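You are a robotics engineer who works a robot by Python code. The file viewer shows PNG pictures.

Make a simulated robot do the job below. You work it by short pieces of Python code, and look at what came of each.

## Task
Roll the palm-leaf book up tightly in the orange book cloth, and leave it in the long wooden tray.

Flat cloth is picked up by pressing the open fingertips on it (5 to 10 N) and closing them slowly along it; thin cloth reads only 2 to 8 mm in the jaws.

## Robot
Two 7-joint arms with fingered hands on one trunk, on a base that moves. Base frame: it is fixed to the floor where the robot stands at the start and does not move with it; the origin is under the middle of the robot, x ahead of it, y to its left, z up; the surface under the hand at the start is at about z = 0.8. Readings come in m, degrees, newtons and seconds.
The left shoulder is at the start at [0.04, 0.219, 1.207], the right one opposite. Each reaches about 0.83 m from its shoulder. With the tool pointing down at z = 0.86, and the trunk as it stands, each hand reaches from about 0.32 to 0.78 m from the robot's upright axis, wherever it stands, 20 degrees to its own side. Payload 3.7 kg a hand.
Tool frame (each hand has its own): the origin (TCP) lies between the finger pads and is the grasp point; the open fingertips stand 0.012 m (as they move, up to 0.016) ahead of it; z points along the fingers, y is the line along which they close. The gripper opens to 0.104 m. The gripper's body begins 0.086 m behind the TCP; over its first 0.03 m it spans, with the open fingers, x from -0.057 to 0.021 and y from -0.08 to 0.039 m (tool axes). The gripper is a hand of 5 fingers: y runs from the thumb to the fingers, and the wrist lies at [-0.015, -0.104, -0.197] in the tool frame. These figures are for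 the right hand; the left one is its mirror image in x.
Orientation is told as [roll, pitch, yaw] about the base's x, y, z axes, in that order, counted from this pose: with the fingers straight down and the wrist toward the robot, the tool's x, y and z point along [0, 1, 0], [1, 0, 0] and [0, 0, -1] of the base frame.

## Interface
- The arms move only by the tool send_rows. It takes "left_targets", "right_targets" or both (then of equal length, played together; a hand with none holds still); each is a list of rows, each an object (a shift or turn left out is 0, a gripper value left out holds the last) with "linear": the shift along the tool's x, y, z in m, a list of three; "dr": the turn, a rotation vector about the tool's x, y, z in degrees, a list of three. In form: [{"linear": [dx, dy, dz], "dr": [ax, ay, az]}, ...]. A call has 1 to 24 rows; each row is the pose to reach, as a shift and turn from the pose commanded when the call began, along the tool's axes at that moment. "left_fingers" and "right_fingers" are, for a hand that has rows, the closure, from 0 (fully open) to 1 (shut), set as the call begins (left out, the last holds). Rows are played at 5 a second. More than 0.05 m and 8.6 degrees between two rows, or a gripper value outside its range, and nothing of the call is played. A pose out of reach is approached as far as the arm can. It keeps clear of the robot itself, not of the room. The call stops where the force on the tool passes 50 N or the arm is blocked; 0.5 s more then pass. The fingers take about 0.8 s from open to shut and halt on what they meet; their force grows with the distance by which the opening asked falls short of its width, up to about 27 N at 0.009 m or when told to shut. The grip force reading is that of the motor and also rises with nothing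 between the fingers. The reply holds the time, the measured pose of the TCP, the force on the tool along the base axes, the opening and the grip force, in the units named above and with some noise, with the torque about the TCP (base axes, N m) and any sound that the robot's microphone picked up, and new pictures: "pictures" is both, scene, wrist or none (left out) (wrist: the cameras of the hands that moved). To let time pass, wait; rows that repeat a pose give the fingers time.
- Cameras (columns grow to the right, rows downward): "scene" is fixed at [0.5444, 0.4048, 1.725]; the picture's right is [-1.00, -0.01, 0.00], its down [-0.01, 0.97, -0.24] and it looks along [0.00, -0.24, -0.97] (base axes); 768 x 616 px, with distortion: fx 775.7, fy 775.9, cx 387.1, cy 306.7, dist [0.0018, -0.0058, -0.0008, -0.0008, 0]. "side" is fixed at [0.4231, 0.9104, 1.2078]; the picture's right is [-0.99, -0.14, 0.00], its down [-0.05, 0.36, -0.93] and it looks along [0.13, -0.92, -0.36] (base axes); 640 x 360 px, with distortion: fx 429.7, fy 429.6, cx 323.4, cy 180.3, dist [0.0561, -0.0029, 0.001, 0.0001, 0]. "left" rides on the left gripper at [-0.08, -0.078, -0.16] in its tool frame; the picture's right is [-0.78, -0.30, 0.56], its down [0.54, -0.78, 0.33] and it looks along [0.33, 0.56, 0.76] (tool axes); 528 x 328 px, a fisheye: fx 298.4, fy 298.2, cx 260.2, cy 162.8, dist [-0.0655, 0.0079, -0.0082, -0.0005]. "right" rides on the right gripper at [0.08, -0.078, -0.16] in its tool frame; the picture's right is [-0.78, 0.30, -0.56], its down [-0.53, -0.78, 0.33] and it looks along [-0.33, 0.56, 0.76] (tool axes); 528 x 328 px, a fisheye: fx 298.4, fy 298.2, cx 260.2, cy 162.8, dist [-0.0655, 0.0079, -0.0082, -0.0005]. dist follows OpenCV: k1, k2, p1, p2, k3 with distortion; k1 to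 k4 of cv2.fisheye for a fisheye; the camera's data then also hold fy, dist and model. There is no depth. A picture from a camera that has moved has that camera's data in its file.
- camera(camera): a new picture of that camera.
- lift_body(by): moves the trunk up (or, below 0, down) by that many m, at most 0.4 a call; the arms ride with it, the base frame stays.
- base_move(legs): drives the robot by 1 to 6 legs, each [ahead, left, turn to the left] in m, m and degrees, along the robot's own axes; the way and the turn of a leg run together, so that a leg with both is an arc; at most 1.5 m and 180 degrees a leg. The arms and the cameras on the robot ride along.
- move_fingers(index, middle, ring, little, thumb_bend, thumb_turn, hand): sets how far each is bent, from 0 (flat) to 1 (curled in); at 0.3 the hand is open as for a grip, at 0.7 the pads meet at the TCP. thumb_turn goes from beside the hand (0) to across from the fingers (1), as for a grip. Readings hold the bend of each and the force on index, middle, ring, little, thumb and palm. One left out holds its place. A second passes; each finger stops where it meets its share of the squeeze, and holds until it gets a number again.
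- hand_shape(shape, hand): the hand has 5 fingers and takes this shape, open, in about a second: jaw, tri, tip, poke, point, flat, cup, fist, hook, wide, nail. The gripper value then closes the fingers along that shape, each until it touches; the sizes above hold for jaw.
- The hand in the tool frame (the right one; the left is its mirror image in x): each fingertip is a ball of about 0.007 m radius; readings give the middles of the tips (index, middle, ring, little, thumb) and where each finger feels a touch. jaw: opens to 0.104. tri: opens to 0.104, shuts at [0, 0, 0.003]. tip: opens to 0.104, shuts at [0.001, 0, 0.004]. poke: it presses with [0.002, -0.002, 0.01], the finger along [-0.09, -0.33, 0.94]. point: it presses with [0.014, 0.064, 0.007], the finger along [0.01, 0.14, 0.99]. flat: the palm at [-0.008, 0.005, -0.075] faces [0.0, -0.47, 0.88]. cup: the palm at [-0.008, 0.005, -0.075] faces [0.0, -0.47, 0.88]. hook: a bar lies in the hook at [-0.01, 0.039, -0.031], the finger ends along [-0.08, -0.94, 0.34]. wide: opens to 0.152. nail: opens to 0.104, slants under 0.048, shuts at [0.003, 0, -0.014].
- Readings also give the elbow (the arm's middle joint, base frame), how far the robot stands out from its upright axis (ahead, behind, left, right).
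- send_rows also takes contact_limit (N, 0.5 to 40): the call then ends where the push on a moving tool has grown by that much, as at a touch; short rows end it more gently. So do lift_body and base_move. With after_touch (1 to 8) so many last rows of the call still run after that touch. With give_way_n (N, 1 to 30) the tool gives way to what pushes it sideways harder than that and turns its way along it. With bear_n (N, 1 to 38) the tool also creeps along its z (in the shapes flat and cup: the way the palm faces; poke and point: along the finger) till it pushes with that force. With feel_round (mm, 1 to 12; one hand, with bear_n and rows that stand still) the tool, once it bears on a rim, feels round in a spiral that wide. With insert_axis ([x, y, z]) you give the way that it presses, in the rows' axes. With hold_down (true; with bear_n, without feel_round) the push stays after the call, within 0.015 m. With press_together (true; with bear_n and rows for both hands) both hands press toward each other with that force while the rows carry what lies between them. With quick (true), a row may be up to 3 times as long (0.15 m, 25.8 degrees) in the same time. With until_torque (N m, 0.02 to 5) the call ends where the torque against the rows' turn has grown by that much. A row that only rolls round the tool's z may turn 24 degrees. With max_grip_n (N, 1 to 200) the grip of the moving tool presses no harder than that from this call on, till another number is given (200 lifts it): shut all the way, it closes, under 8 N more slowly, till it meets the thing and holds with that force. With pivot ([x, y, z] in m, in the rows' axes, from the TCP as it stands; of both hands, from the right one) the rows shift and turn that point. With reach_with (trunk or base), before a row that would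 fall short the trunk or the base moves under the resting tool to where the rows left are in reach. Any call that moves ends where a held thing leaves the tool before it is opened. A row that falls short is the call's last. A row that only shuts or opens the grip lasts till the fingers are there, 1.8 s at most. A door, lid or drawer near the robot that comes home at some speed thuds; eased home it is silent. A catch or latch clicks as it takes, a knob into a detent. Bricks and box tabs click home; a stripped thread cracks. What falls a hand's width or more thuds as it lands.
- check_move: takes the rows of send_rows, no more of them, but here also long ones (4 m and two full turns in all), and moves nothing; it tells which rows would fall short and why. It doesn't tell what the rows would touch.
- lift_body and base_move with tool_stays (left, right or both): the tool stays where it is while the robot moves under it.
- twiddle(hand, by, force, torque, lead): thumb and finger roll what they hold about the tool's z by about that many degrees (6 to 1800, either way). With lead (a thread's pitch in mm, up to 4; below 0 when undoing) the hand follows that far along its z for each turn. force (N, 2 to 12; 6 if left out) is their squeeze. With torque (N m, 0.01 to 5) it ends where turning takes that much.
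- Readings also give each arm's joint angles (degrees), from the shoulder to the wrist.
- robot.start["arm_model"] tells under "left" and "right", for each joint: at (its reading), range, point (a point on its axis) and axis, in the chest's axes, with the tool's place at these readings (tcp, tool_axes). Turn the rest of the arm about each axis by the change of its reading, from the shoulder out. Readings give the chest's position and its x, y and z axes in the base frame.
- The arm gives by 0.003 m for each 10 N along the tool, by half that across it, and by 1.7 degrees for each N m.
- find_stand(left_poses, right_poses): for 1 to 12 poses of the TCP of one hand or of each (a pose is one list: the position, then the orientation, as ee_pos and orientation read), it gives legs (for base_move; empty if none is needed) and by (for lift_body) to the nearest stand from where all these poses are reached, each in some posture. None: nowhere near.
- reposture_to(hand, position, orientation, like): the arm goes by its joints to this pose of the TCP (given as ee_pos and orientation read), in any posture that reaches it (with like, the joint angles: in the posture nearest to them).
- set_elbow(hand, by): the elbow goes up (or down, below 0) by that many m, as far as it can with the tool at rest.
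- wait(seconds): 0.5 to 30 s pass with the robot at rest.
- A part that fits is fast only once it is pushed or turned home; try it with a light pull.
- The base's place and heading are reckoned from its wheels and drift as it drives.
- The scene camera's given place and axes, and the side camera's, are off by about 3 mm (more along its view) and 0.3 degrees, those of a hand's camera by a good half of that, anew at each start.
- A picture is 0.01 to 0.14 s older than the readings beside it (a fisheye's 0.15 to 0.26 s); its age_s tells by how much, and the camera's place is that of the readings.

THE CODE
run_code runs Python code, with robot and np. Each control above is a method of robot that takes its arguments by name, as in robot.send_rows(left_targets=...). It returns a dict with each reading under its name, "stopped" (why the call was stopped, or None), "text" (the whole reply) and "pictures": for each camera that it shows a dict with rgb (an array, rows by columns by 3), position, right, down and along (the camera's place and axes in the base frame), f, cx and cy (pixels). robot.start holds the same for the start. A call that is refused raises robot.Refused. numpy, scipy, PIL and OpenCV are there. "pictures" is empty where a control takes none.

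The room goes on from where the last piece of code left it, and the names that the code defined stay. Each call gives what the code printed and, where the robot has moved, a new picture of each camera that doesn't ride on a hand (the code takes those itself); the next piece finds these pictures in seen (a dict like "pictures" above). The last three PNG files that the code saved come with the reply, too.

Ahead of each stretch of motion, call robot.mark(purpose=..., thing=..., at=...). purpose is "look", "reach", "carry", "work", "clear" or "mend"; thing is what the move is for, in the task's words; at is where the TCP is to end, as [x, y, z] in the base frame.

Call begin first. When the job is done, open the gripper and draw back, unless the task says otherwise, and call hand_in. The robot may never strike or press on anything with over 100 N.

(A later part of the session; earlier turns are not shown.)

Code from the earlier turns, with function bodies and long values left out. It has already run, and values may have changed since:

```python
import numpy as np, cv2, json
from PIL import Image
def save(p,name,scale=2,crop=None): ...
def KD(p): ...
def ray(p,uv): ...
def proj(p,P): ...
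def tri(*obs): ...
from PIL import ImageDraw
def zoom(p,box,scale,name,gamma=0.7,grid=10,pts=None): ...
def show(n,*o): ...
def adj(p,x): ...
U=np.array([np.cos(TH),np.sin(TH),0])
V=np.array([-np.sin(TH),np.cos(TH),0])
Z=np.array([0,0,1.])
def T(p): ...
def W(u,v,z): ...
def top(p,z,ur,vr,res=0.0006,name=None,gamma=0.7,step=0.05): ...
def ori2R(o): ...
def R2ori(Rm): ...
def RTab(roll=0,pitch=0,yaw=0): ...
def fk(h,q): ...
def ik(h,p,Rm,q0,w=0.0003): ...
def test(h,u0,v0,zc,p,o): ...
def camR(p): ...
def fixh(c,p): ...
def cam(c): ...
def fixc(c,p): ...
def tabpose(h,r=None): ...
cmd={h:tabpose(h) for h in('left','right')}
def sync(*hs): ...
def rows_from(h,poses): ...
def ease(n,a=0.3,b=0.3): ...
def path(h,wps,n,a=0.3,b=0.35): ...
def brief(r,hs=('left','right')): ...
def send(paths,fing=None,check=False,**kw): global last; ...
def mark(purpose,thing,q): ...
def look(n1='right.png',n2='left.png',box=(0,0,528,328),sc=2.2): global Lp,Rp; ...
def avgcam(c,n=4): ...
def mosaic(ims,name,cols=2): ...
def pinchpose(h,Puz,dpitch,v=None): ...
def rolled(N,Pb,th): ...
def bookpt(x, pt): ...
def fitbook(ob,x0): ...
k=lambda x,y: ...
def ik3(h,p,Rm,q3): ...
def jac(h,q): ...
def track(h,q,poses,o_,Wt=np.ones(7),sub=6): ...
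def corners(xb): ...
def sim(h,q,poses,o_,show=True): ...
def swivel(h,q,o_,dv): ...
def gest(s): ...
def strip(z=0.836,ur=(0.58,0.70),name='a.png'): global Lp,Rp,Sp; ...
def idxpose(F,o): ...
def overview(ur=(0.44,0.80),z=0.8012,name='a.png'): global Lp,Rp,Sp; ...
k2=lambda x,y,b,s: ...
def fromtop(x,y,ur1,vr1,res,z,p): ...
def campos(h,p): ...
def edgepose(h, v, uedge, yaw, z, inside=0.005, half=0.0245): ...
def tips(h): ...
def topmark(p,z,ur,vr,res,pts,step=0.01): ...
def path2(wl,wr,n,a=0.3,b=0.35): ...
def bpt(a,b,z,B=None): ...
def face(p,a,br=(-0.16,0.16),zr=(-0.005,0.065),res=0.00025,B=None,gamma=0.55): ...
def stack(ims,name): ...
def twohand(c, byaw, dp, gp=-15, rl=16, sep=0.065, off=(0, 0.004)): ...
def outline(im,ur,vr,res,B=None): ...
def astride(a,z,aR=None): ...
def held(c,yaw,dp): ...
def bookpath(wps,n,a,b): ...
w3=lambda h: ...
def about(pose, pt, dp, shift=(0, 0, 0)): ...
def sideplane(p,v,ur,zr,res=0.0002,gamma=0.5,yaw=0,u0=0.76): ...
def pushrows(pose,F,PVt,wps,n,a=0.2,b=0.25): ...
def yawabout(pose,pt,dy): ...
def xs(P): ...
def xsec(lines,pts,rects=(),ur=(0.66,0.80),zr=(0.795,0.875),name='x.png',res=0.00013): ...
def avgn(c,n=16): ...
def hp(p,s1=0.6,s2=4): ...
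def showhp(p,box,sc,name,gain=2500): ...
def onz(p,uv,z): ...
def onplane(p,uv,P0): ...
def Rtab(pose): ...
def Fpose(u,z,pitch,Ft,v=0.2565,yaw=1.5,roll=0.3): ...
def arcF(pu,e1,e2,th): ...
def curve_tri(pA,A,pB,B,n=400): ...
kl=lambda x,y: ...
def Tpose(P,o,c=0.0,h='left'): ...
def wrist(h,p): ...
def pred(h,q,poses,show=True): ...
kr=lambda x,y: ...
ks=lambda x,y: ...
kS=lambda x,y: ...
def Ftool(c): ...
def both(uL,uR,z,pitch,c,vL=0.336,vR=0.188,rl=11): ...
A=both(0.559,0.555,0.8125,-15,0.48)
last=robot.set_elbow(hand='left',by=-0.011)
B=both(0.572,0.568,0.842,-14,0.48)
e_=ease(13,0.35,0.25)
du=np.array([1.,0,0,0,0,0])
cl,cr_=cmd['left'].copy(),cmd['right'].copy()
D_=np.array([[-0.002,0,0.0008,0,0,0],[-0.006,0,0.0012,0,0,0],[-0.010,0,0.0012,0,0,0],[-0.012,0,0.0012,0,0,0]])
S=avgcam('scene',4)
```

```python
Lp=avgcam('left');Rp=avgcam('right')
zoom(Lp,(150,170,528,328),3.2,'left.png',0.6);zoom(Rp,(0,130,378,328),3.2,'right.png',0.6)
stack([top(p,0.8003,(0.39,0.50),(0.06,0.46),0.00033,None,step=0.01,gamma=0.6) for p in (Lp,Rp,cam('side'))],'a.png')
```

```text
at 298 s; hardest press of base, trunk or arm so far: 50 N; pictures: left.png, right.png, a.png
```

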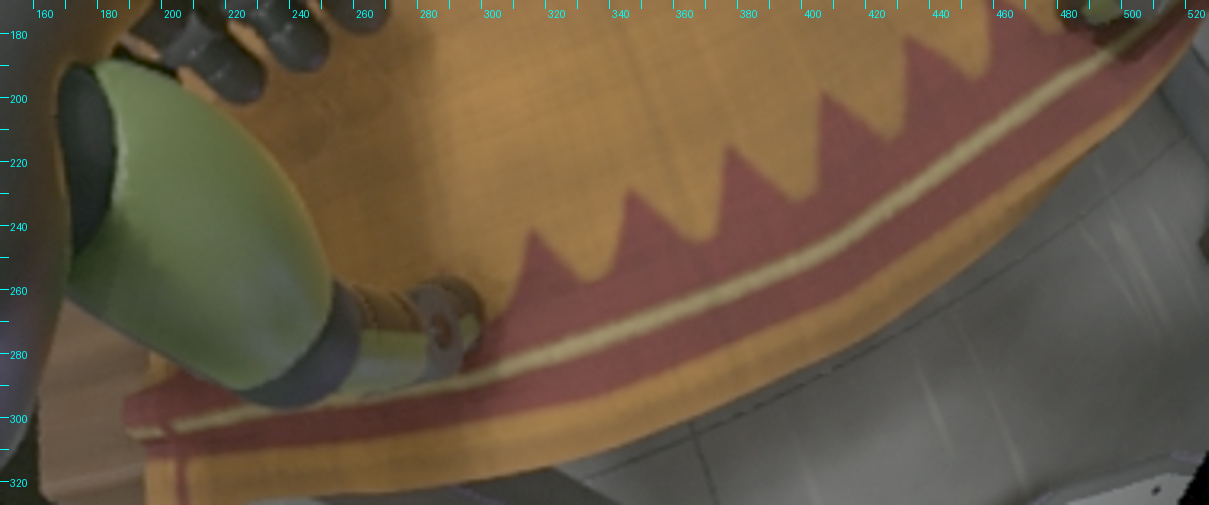

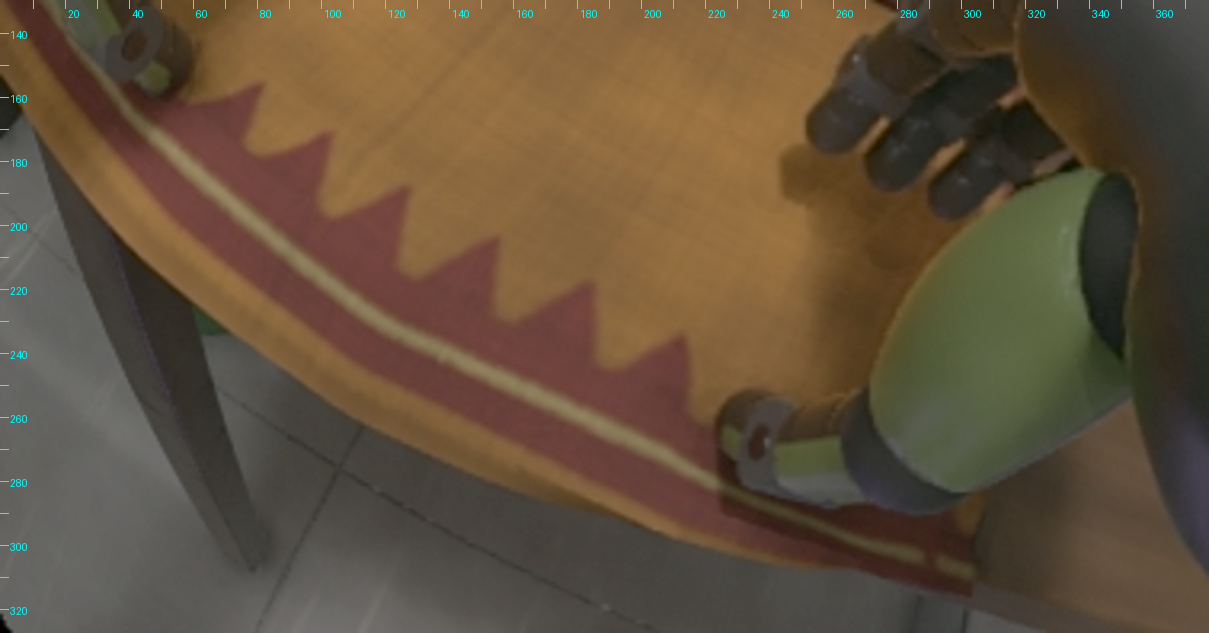

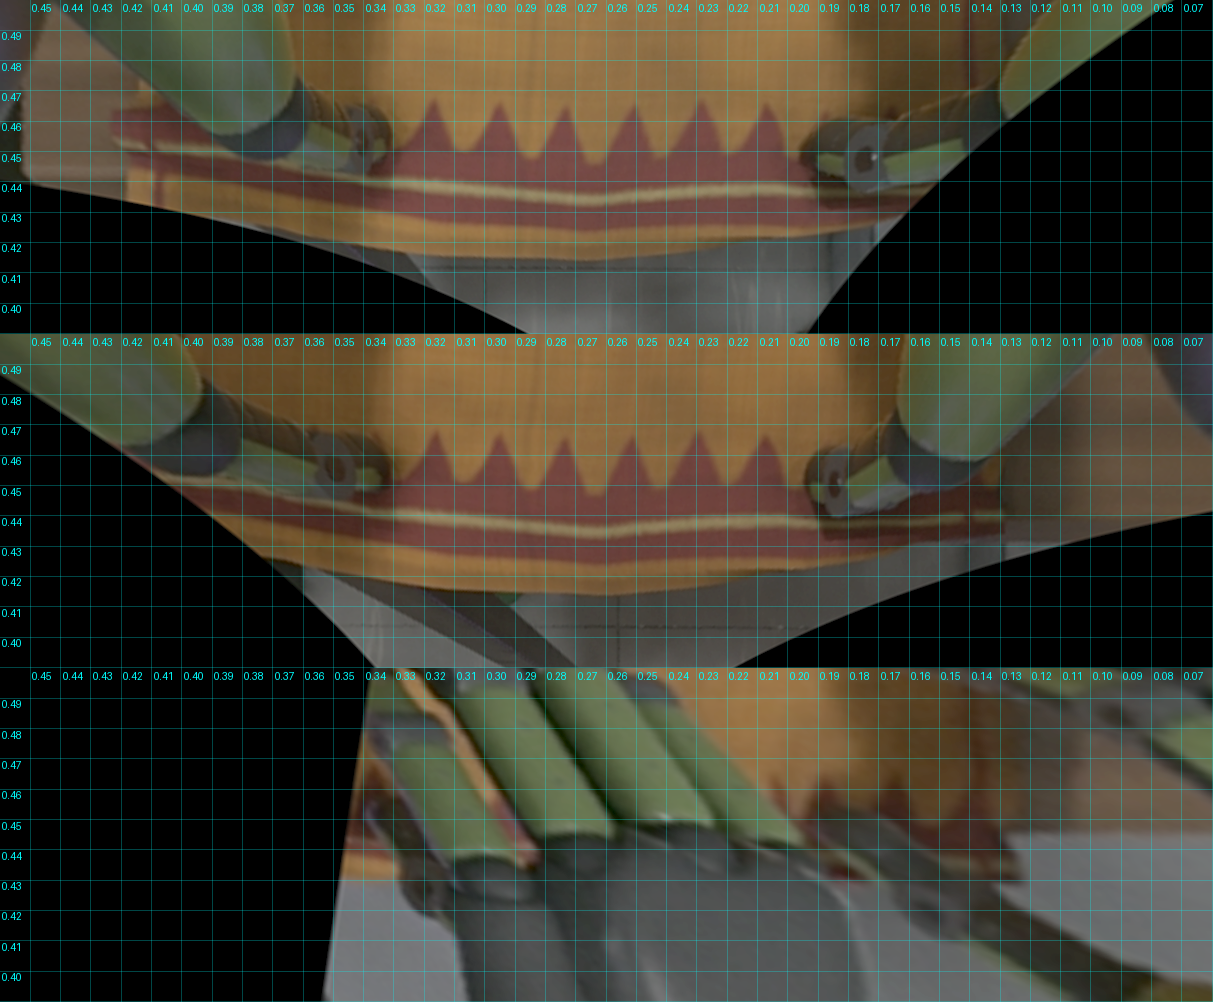

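```python
sync('left','right')
o_=T(last['chest position']);qL=np.array(last['left_joint angles']);qR=np.array(last['right_joint angles'])
cc=0.40
kw=dict(vL=0.330,vR=0.200,rl=13)
seq=[both(0.449,0.444,0.819,-17,cc,vL=0.335,vR=0.190,rl=11),both(0.420,0.420,0.815,-27,cc,vL=0.333,vR=0.195,rl=12),both(0.405,0.406,0.790,-38,cc,**kw),both(0.408,0.409,0.768,-44,cc,**kw)]
pred('left',qL,[s['left'] for s in seq]);pred('right',qR,[s['right'] for s in seq])
for s in seq: print(np.round([s['left'][:3]+ori2R(s['left'][3:])@np.array([x,y,z]) for x,y,z in ((-0.0055,0.0385,0.004),(0.0103,0.0385,0.0045),(0.027,0.038,0.001))],4).tolist())
P2={h:path(h,[s[h] for s in seq],12,0.25,0.35) for h in ('left','right')}
send(P2,check=True)
```

```text
l [  0.486   0.337   0.833 -11.    -17.      2.   ] q [-22.  18.  -7. 131.   5. -51.  24.] el [0.054 0.467 0.924] wr [0.329 0.384 0.985] cam [0.363 0.284 0.975]
l [  0.454   0.335   0.835 -12.    -27.      2.   ] q [-36.  16.  -5. 133.  -1. -31.  24.] el [-0.012  0.455  0.951] wr [0.273 0.384 0.957] cam [0.307 0.285 0.954]
l [  0.434   0.332   0.816 -13.    -38.      2.   ] q [-43.  11.  -4. 124.  -6.  -5.  22.] el [-0.048  0.429  0.969] wr [0.234 0.384 0.901] cam [0.267 0.284 0.905]
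l [  0.434   0.331   0.797 -13.    -44.      2.   ] q [-42.   8.  -3. 116.  -7.   9.  21.] el [-0.046  0.414  0.964] wr [0.227 0.383 0.86 ] cam [0.259 0.283 0.868]
r [  0.481   0.191   0.833  11.    -17.      2.   ] q [ 15.  16. -67. 118. -26. -78.  70.] el [ 0.237 -0.136  0.911] wr [0.328 0.133 0.985] cam [0.354 0.234 0.975]
r [  0.454   0.196   0.835  12.    -27.      2.   ] q [ 10.  18. -73. 118. -44. -74.  78.] el [ 0.207 -0.147  0.906] wr [0.277 0.134 0.957] cam [0.304 0.235 0.954]
r [  0.435   0.2     0.816  13.    -38.      2.   ] q [  6.  19. -79. 111. -64. -69.  92.] el [ 0.184 -0.154  0.905] wr [0.24  0.135 0.901] cam [0.266 0.237 0.905]
r [  0.436   0.2     0.797  13.    -44.      2.   ] q [  6.  19. -81. 103. -75. -68. 101.] el [ 0.183 -0.152  0.904] wr [0.232 0.134 0.86 ] cam [0.257 0.236 0.868]
[[0.5236, 0.3319, 0.8413], [0.5241, 0.3474, 0.838], [0.5229, 0.3644, 0.8381]]
[[0.4895, 0.3297, 0.85], [0.4907, 0.3451, 0.8466], [0.4897, 0.3622, 0.8464]]
[[0.4665, 0.3264, 0.8377], [0.4685, 0.3418, 0.8345], [0.4677, 0.3589, 0.8339]]
[[0.4642, 0.3263, 0.8218], [0.4665, 0.3416, 0.8189], [0.4658, 0.3587, 0.8183]]
left max step 0.011031730220591174 3.8080379597408744
right max step 0.010278393227437803 3.92821088413296
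every row is in reach
left fingertips at the last pose, as now bent (base frame): [[0.341, 0.449, 0.815], [0.338, 0.466, 0.812], [0.332, 0.482, 0.811], [0.322, 0.496, 0.819], [0.291, 0.438, 0.766]]
right fingertips at the last pose, as now bent (base frame): [[0.377, 0.338, 0.815], [0.386, 0.324, 0.813], [0.392, 0.307, 0.814], [0.393, 0.29, 0.821], [0.332, 0.316, 0.767]]
at 298 s; hardest press of base, trunk or arm so far: 50 N; pictures: scene, side
```

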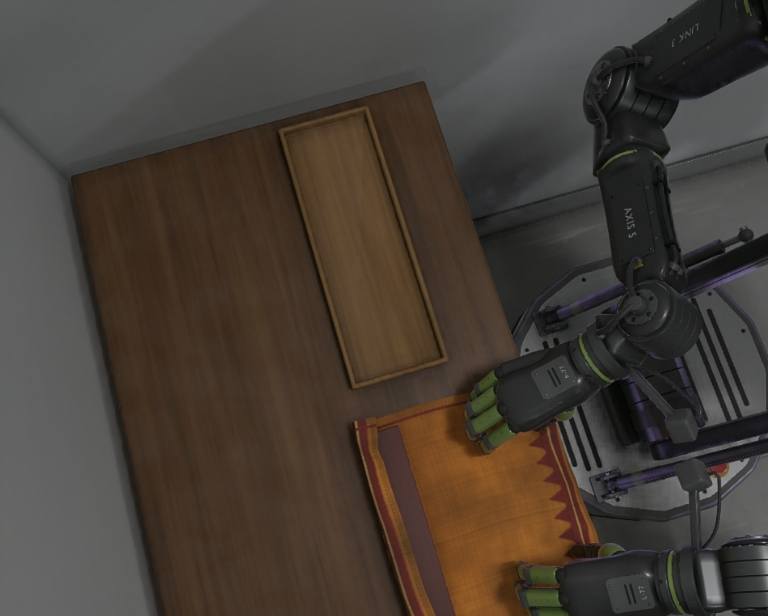

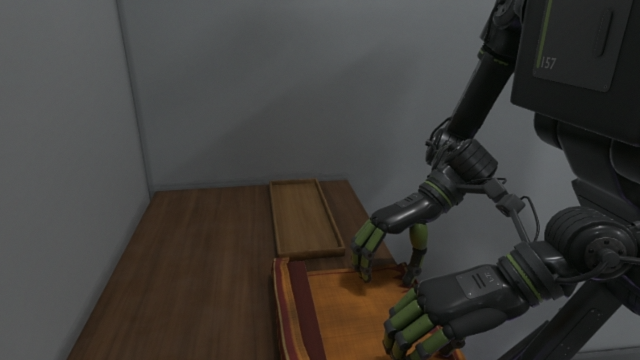

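```python
mark('reach','hem of the orange book cloth',seq[-1]['left'])
r=send({h:np.array([cmd[h]+[0.0005,0,0.005,0,0,0],cmd[h]+[0,0,0.012,0,-1,0]]) for h in ('left','right')});sync('left','right')
P2={h:path(h,[s[h] for s in seq[1:]],11,0.2,0.4) for h in ('left','right')}
r=send(P2,{'left':cc,'right':cc})
print(tips('left'),tips('right'))
look()
zoom(cam('side'),(340,180,580,360),5,'c.png',0.5)
```

```text
t 299.4 stopped None
left pose [  0.4846   0.3365   0.829  -10.9    -15.7      1.7   ] F [0.3 0.4 0.8] w 0.0545 gf 0.0 ff [0.0, 0.0, 0.0, 0.1, 0.1, 0.0] 
   q [-23.0, 18.6, -6.7, 132.2, 5.4, -52.8, 24.3] elbow [0.057 0.472 0.925]
right pose [  0.4792   0.1893   0.8276  11.     -15.7      2.1   ] F [-0.3 -0.5  0.2] w 0.0547 gf 0.0 ff [0.0, 0.0, 0.0, 0.0, 0.0, 0.0] 
   q [14.6, 15.8, -66.5, 117.7, -24.3, -77.5, 69.9] elbow [ 0.233 -0.137  0.913]
["left joints allow a turn about the tool's z of: [300.0, -30.0]", "right joints allow a turn about the tool's z of: [50.0, -110.0]", 'hardest press of base, trunk or arm so far: 50 N', 'stops so far: 1']
t 302.8 stopped None
left pose [  0.4342   0.3325   0.7972 -12.8    -44.2      1.9   ] F [0.  0.7 0. ] w 0.0616 gf 0.0 ff [0.0, 0.0, 0.0, 0.1, 0.0, 0.0] 
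   q [-43.1, 7.5, -2.6, 116.0, -7.8, 9.5, 20.5] elbow [-0.047  0.41   0.966]
right pose [  0.4367   0.2013   0.7976  13.     -44.3      2.    ] F [-0.7 -1.2 -0.5] w 0.0606 gf 0.0 ff [0.1, 0.1, 0.0, 0.0, 0.0, 0.1] 
   q [5.2, 18.6, -81.1, 102.9, -75.4, -67.4, 101.1] elbow [ 0.182 -0.151  0.905]
["left joints allow a turn about the tool's z of: [90.0, -20.0]", "right joints allow a turn about the tool's z of: [70.0, -180.0]", 'hardest press of base, trunk or arm so far: 50 N', 'stops so far: 1']
[[0.4628 0.3266 0.8217]
 [0.4654 0.3434 0.819 ]
 [0.4662 0.3604 0.819 ]
 [0.4608 0.3772 0.8273]
 [0.4083 0.331  0.7686]] [[0.465  0.2093 0.8225]
 [0.469  0.1928 0.8195]
 [0.4704 0.1756 0.82  ]
 [0.4659 0.1586 0.8278]
 [0.411  0.2011 0.7686]]
at 303 s; hardest press of base, trunk or arm so far: 50 N; pictures: scene, side, right.png, left.png, c.png
```

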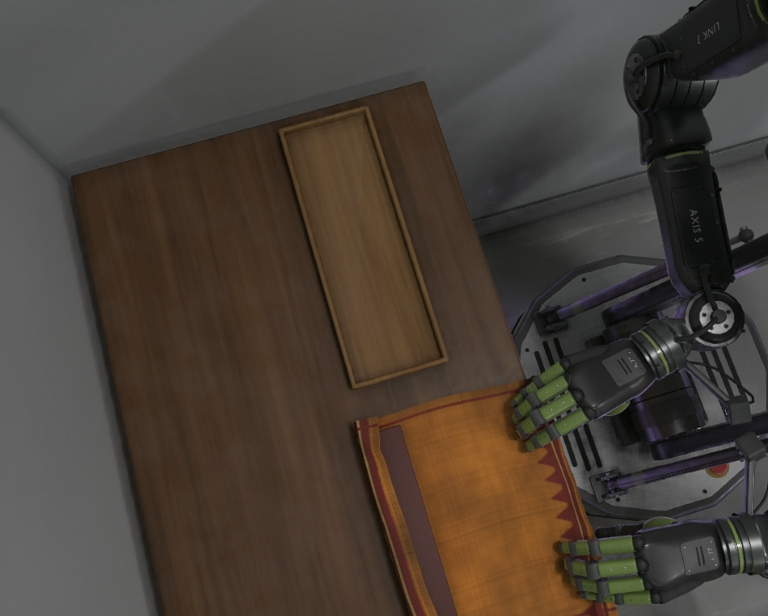

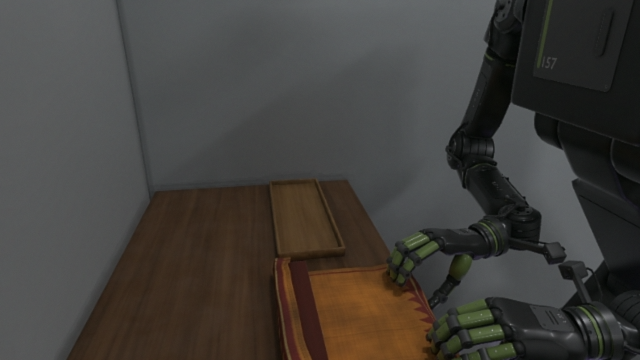

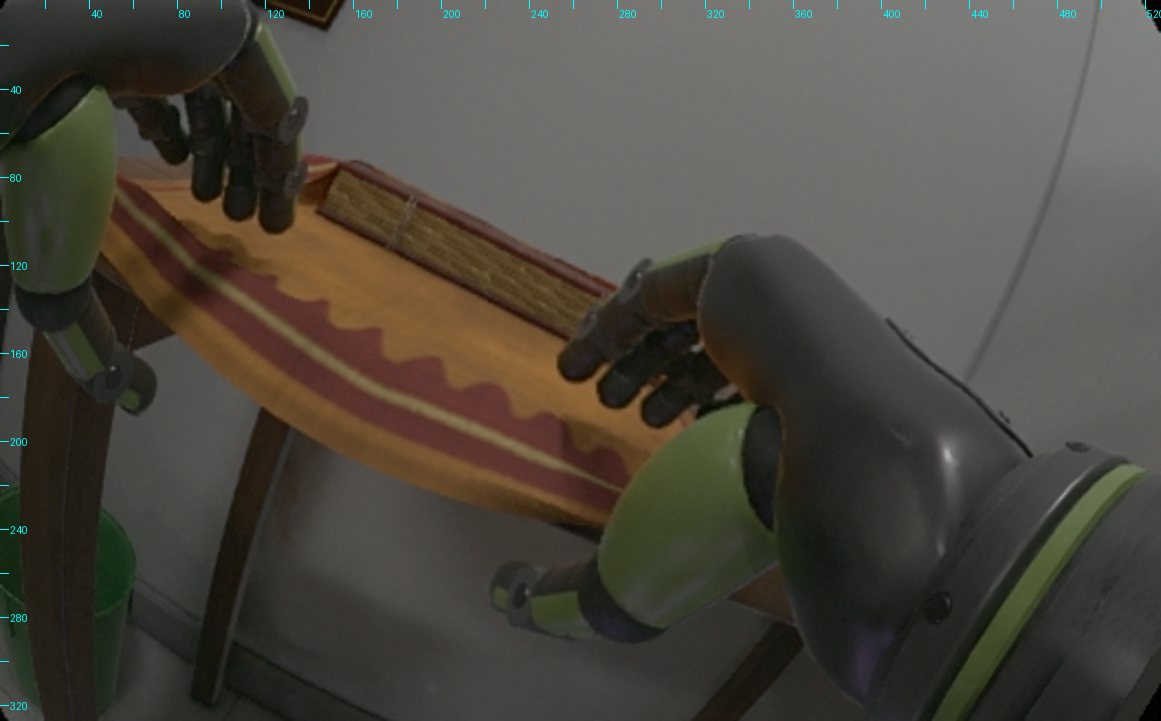

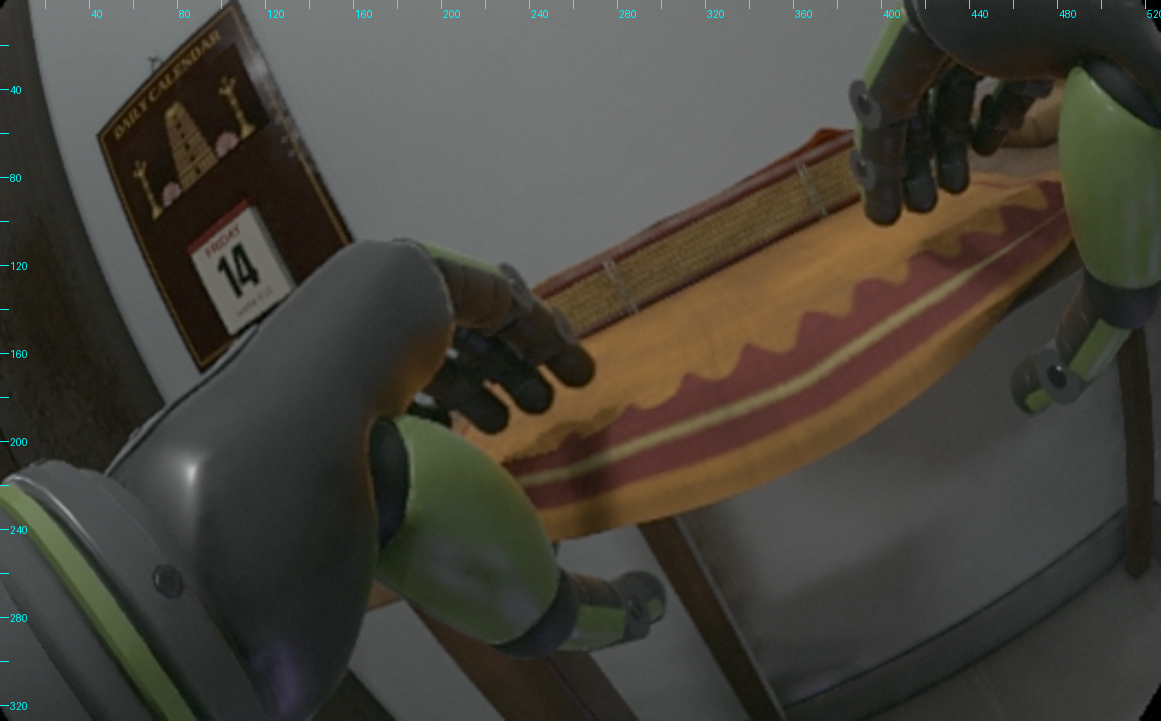

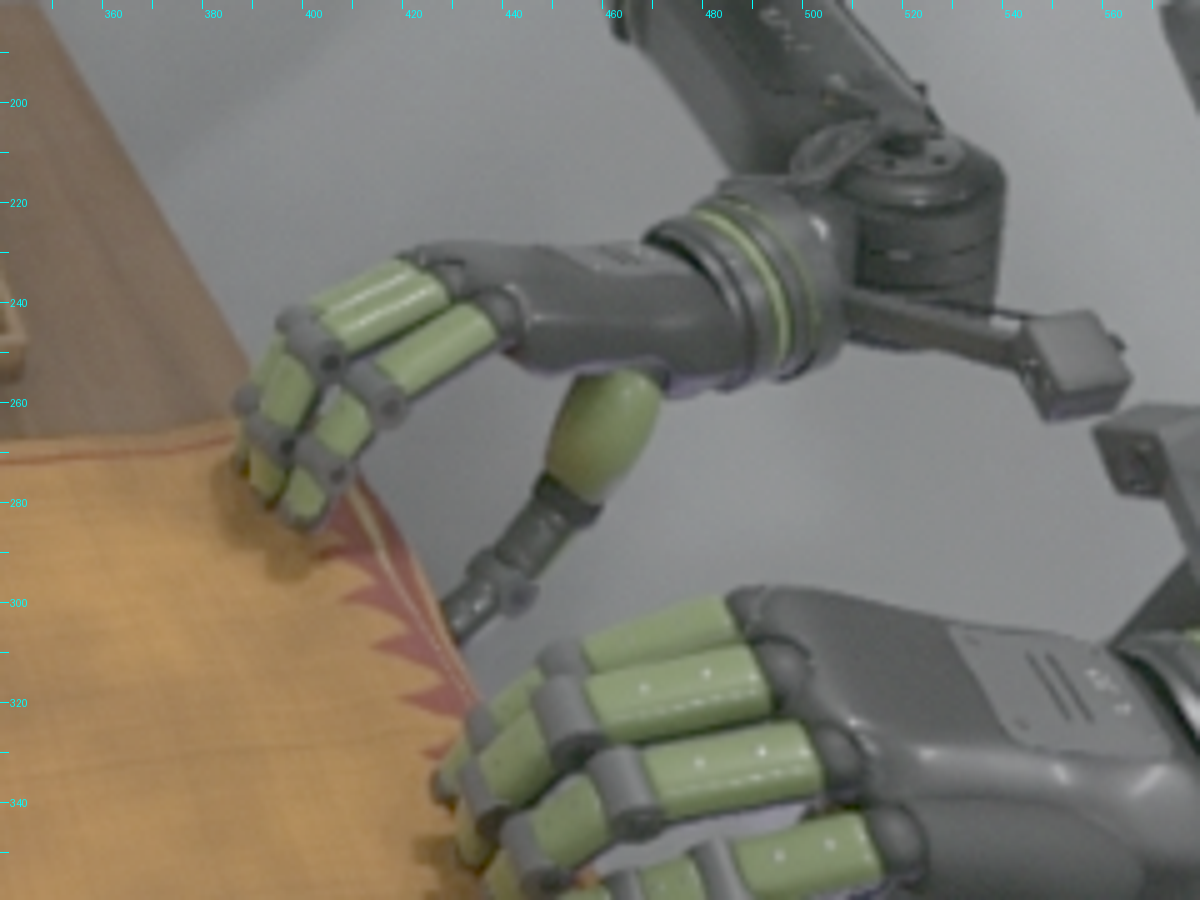

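```python
S=avgcam('scene',6);Lp=avgcam('left');Rp=avgcam('right')
def uplane(p,u,vr=(0.10,0.44),zr=(0.755,0.83),res=0.00029,gamma=0.55):
    vs=np.arange(vr[1],vr[0],-res);zs=np.arange(zr[1],zr[0],-res);vv_,zz=np.meshgrid(vs,zs)
    PP=u*U+vv_[...,None]*V+zz[...,None]*Z
    uv=proj(p,PP.reshape(-1,3)).reshape(*vv_.shape,2).astype(np.float32)
    im=Image.fromarray(((cv2.remap(np.asarray(p['rgb']),uv[...,0],uv[...,1],cv2.INTER_CUBIC)/255.)**gamma*255).astype(np.uint8));d=ImageDraw.Draw(im,'RGBA')
    for z in np.arange(np.ceil(zr[0]*100)/100,zr[1],0.01): y=(zr[1]-z)/res;d.line([(0,y),(im.width,y)],fill=(0,255,255,70));d.text((2,y),'%.2f'%z,fill='cyan')
    for v in np.arange(np.ceil(vr[0]*50)/50,vr[1],0.02): x=(vr[1]-v)/res;d.line([(x,0),(x,im.height)],fill=(0,255,255,70));d.text((x+2,2),'%.2f'%v,fill='cyan')
    return im
stack([uplane(Lp,0.425),uplane(Rp,0.425),top(S,0.785,(0.40,0.48),(0.10,0.44),0.00029,None,step=0.01,gamma=0.6)],'a.png')
```

```text
at 303 s; hardest press of base, trunk or arm so far: 50 N; pictures: a.png
```

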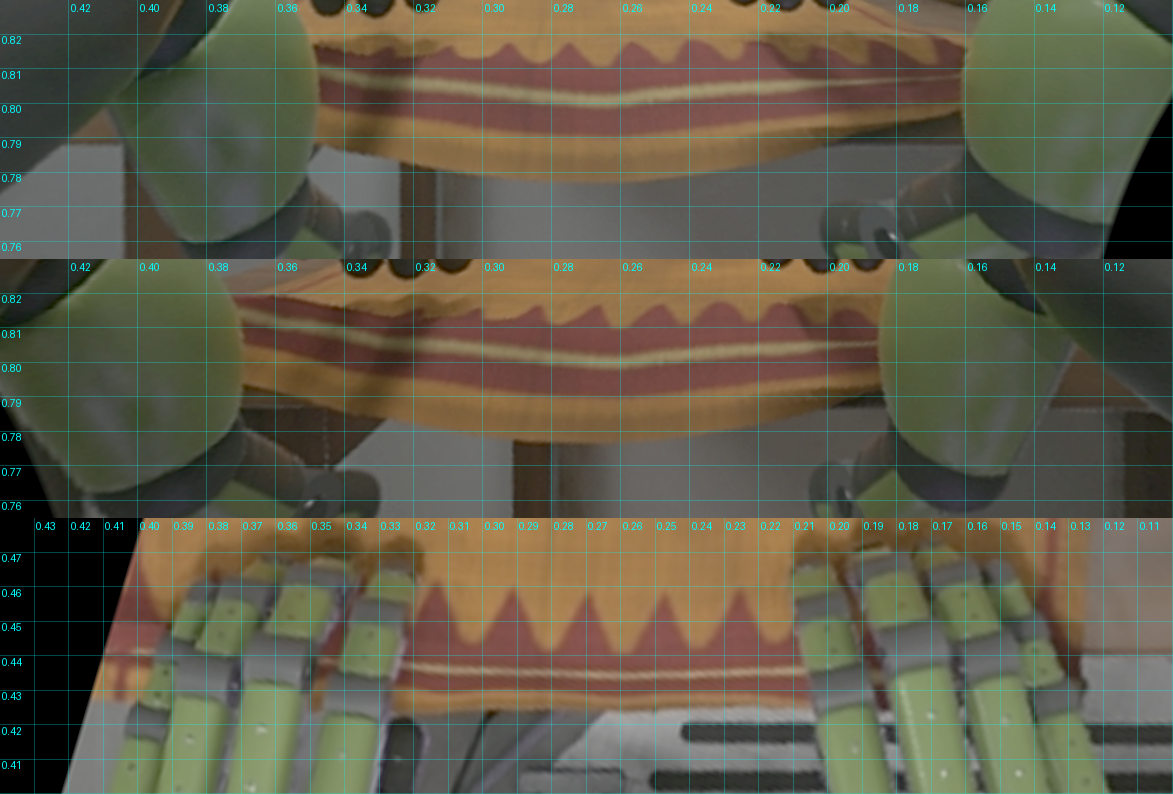

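```python
sync('left','right')
kw=dict(vL=0.331,vR=0.2025,rl=13)
seq=[both(u_,u_,z_,p_,cc,**kw) for u_,z_,p_ in ((0.424,0.7665,-44),(0.4335,0.7685,-44),(0.4322,0.780,-44),(0.429,0.793,-43),(0.428,0.806,-41),(0.433,0.820,-38))]
P2={h:path(h,[s[h] for s in seq],14,0.2,0.3) for h in ('left','right')}
mark('reach','hem of the orange book cloth',seq[-1]['left'])
r=send(P2)
print(tips('left'),tips('right'))
look()
zoom(cam('side'),(340,180,580,360),5,'c.png',0.5)
```

```text
t 305.9 stopped None
left pose [  0.463    0.332    0.8457 -13.1    -38.3      2.    ] F [ 0.  -0.3  0.8] w 0.0619 gf 0.1 ff [0.0, 0.1, 0.0, 0.0, 0.0, 0.1] 
   q [-39.0, 12.4, -4.0, 129.0, -4.8, -13.0, 22.8] elbow [-0.025  0.439  0.958]
right pose [  0.4617   0.2027   0.8453  13.5    -38.       1.6   ] F [ 0.1  0.2 -0.4] w 0.0609 gf 0.0 ff [0.0, 0.1, 0.1, 0.1, 0.1, 0.0] 
   q [8.3, 18.1, -75.8, 114.6, -58.4, -68.2, 85.3] elbow [ 0.199 -0.149  0.906]
["left joints allow a turn about the tool's z of: [70.0, -20.0]", "right joints allow a turn about the tool's z of: [60.0, -150.0]", 'hardest press of base, trunk or arm so far: 50 N', 'stops so far: 1']
[[0.494  0.3262 0.8672]
 [0.4962 0.343  0.8641]
 [0.4971 0.3601 0.8639]
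 [0.4926 0.3768 0.8725]
 [0.4333 0.3304 0.8181]] [[0.4926 0.2107 0.8669]
 [0.4962 0.1941 0.8635]
 [0.4976 0.1769 0.8638]
 [0.494  0.16   0.872 ]
 [0.432  0.2023 0.8189]]
at 306 s; hardest press of base, trunk or arm so far: 50 N; pictures: scene, side, right.png, left.png, c.png
```

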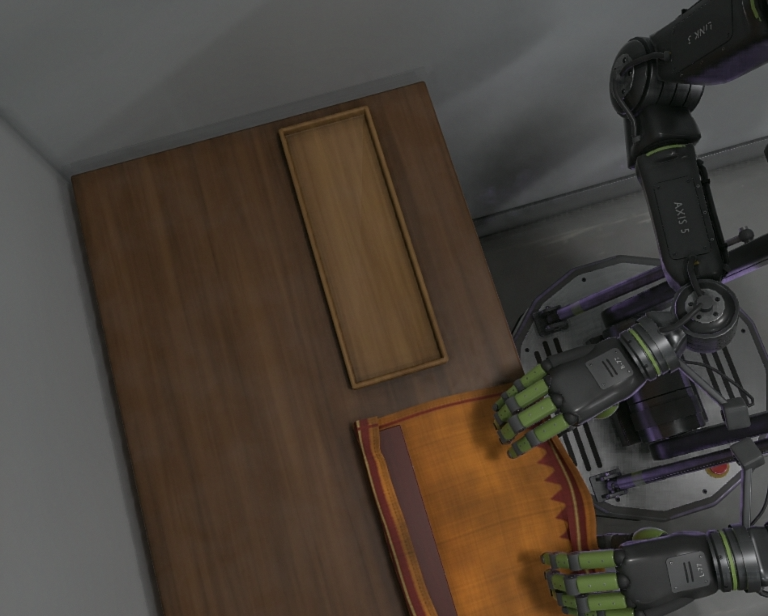

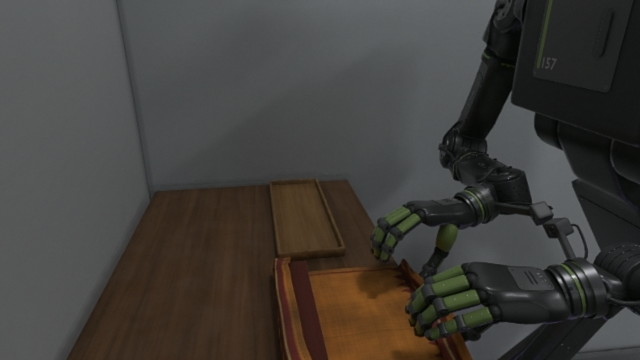

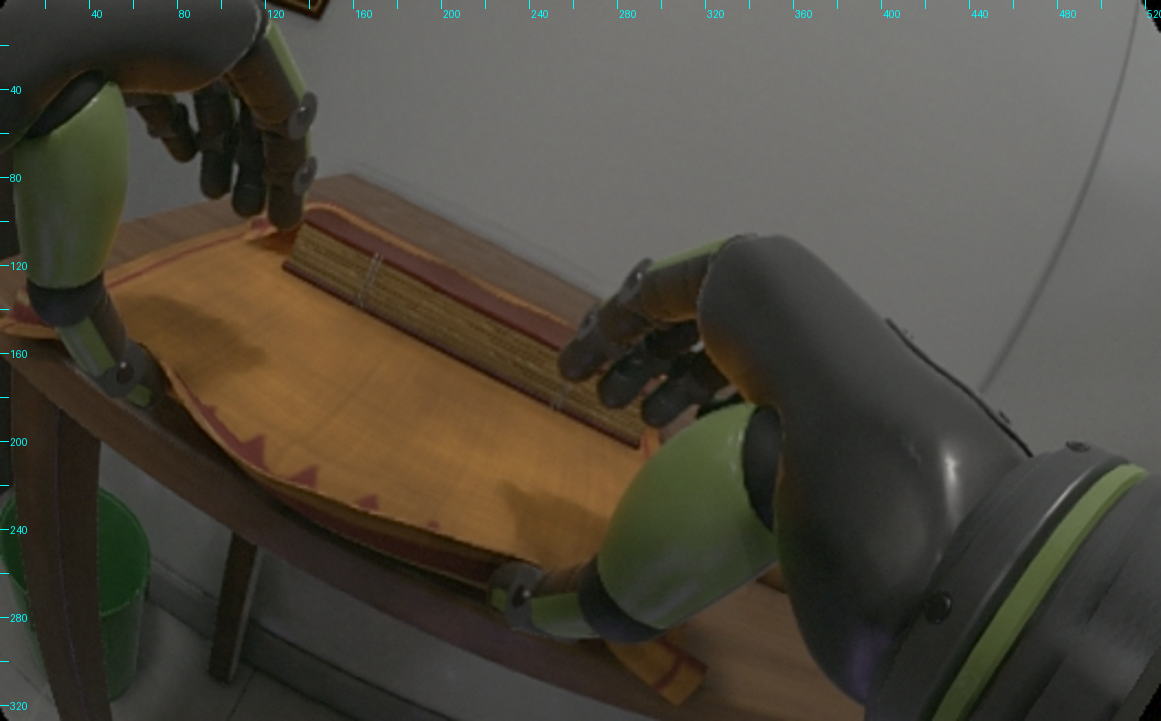

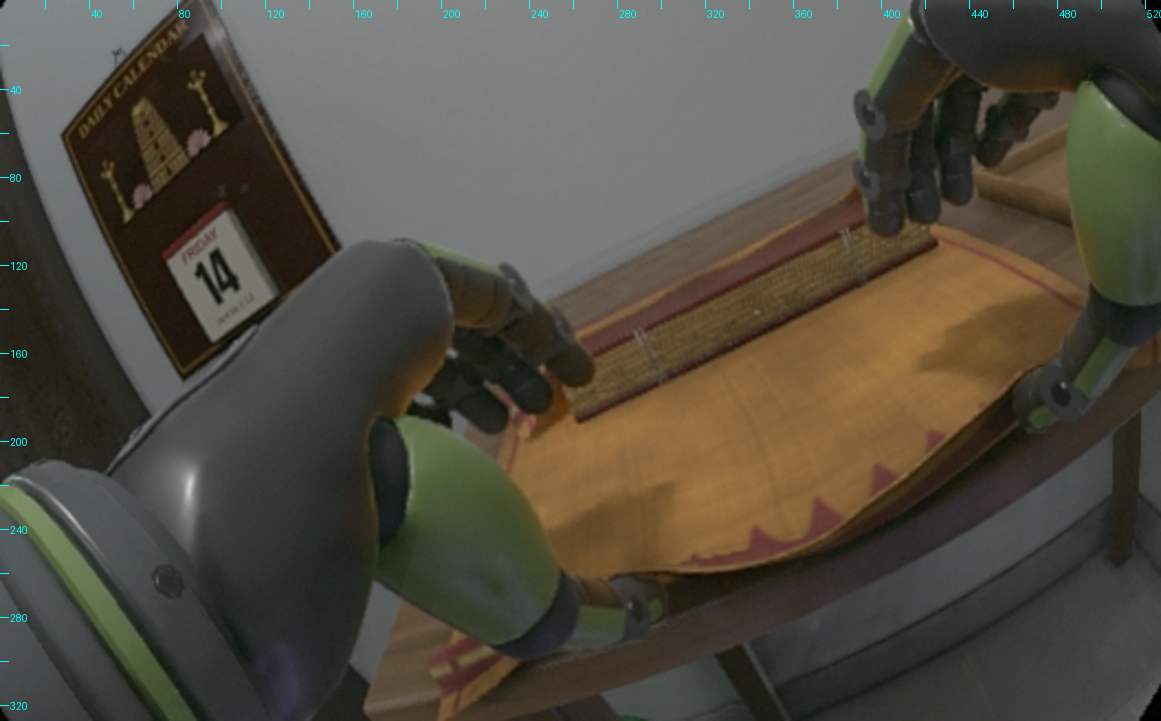

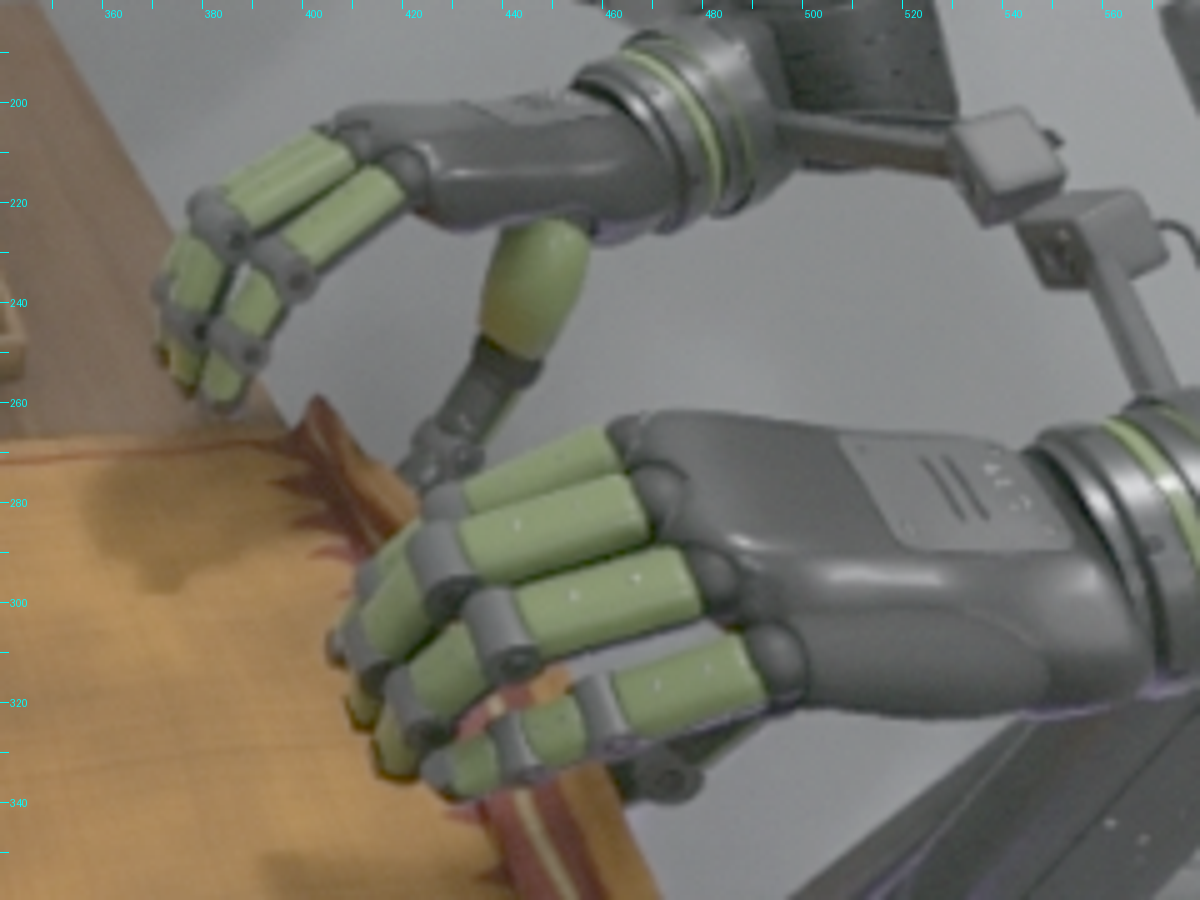

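```python
sync('left','right')
P2={h:path(h,[cmd[h]+[0.004,0,-0.009,0,7,0]],7,0.2,0.5) for h in ('left','right')}
mark('reach','hem of the orange book cloth',P2['left'][-1])
r=send(P2,{'left':1.0,'right':1.0},max_grip_n=7.5)
print(tips('left'),tips('right'))
look()
zoom(cam('side'),(340,180,580,360),5,'c.png',0.5)
```

```text
t 307.9 stopped None
left pose [  0.4688   0.3324   0.8367 -13.     -31.3      2.    ] F [0.2 0.6 0.2] w 0.0157 gf 0.1 ff [0.0, 0.0, 0.1, 0.0, 0.0, 0.1] 
   q [-35.6, 14.9, -5.0, 130.6, -2.2, -24.4, 23.7] elbow [-0.008  0.451  0.951]
right pose [  0.4666   0.2031   0.8377  13.4    -30.9      1.9   ] F [ 0.1  0.4 -0.3] w 0.0175 gf 0.1 ff [0.0, 0.0, 0.0, 0.1, 0.0, 0.0] 
   q [9.3, 17.1, -72.9, 115.9, -47.8, -69.4, 80.1] elbow [ 0.202 -0.143  0.905]
["left joints allow a turn about the tool's z of: [70.0, -20.0]", "right joints allow a turn about the tool's z of: [50.0, -140.0]", 'hardest press of base, trunk or arm so far: 50 N', 'stops so far: 1']
[[0.4795 0.3261 0.8404]
 [0.4824 0.3429 0.8379]
 [0.4801 0.3592 0.8365]
 [0.4821 0.3771 0.8471]
 [0.4547 0.3312 0.8239]] [[0.4781 0.2106 0.8417]
 [0.4817 0.1934 0.8385]
 [0.4807 0.1763 0.8368]
 [0.4864 0.1592 0.8502]
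 [0.4518 0.203  0.825 ]]
at 309 s; hardest press of base, trunk or arm so far: 50 N; pictures: scene, side, right.png, left.png, c.png
```

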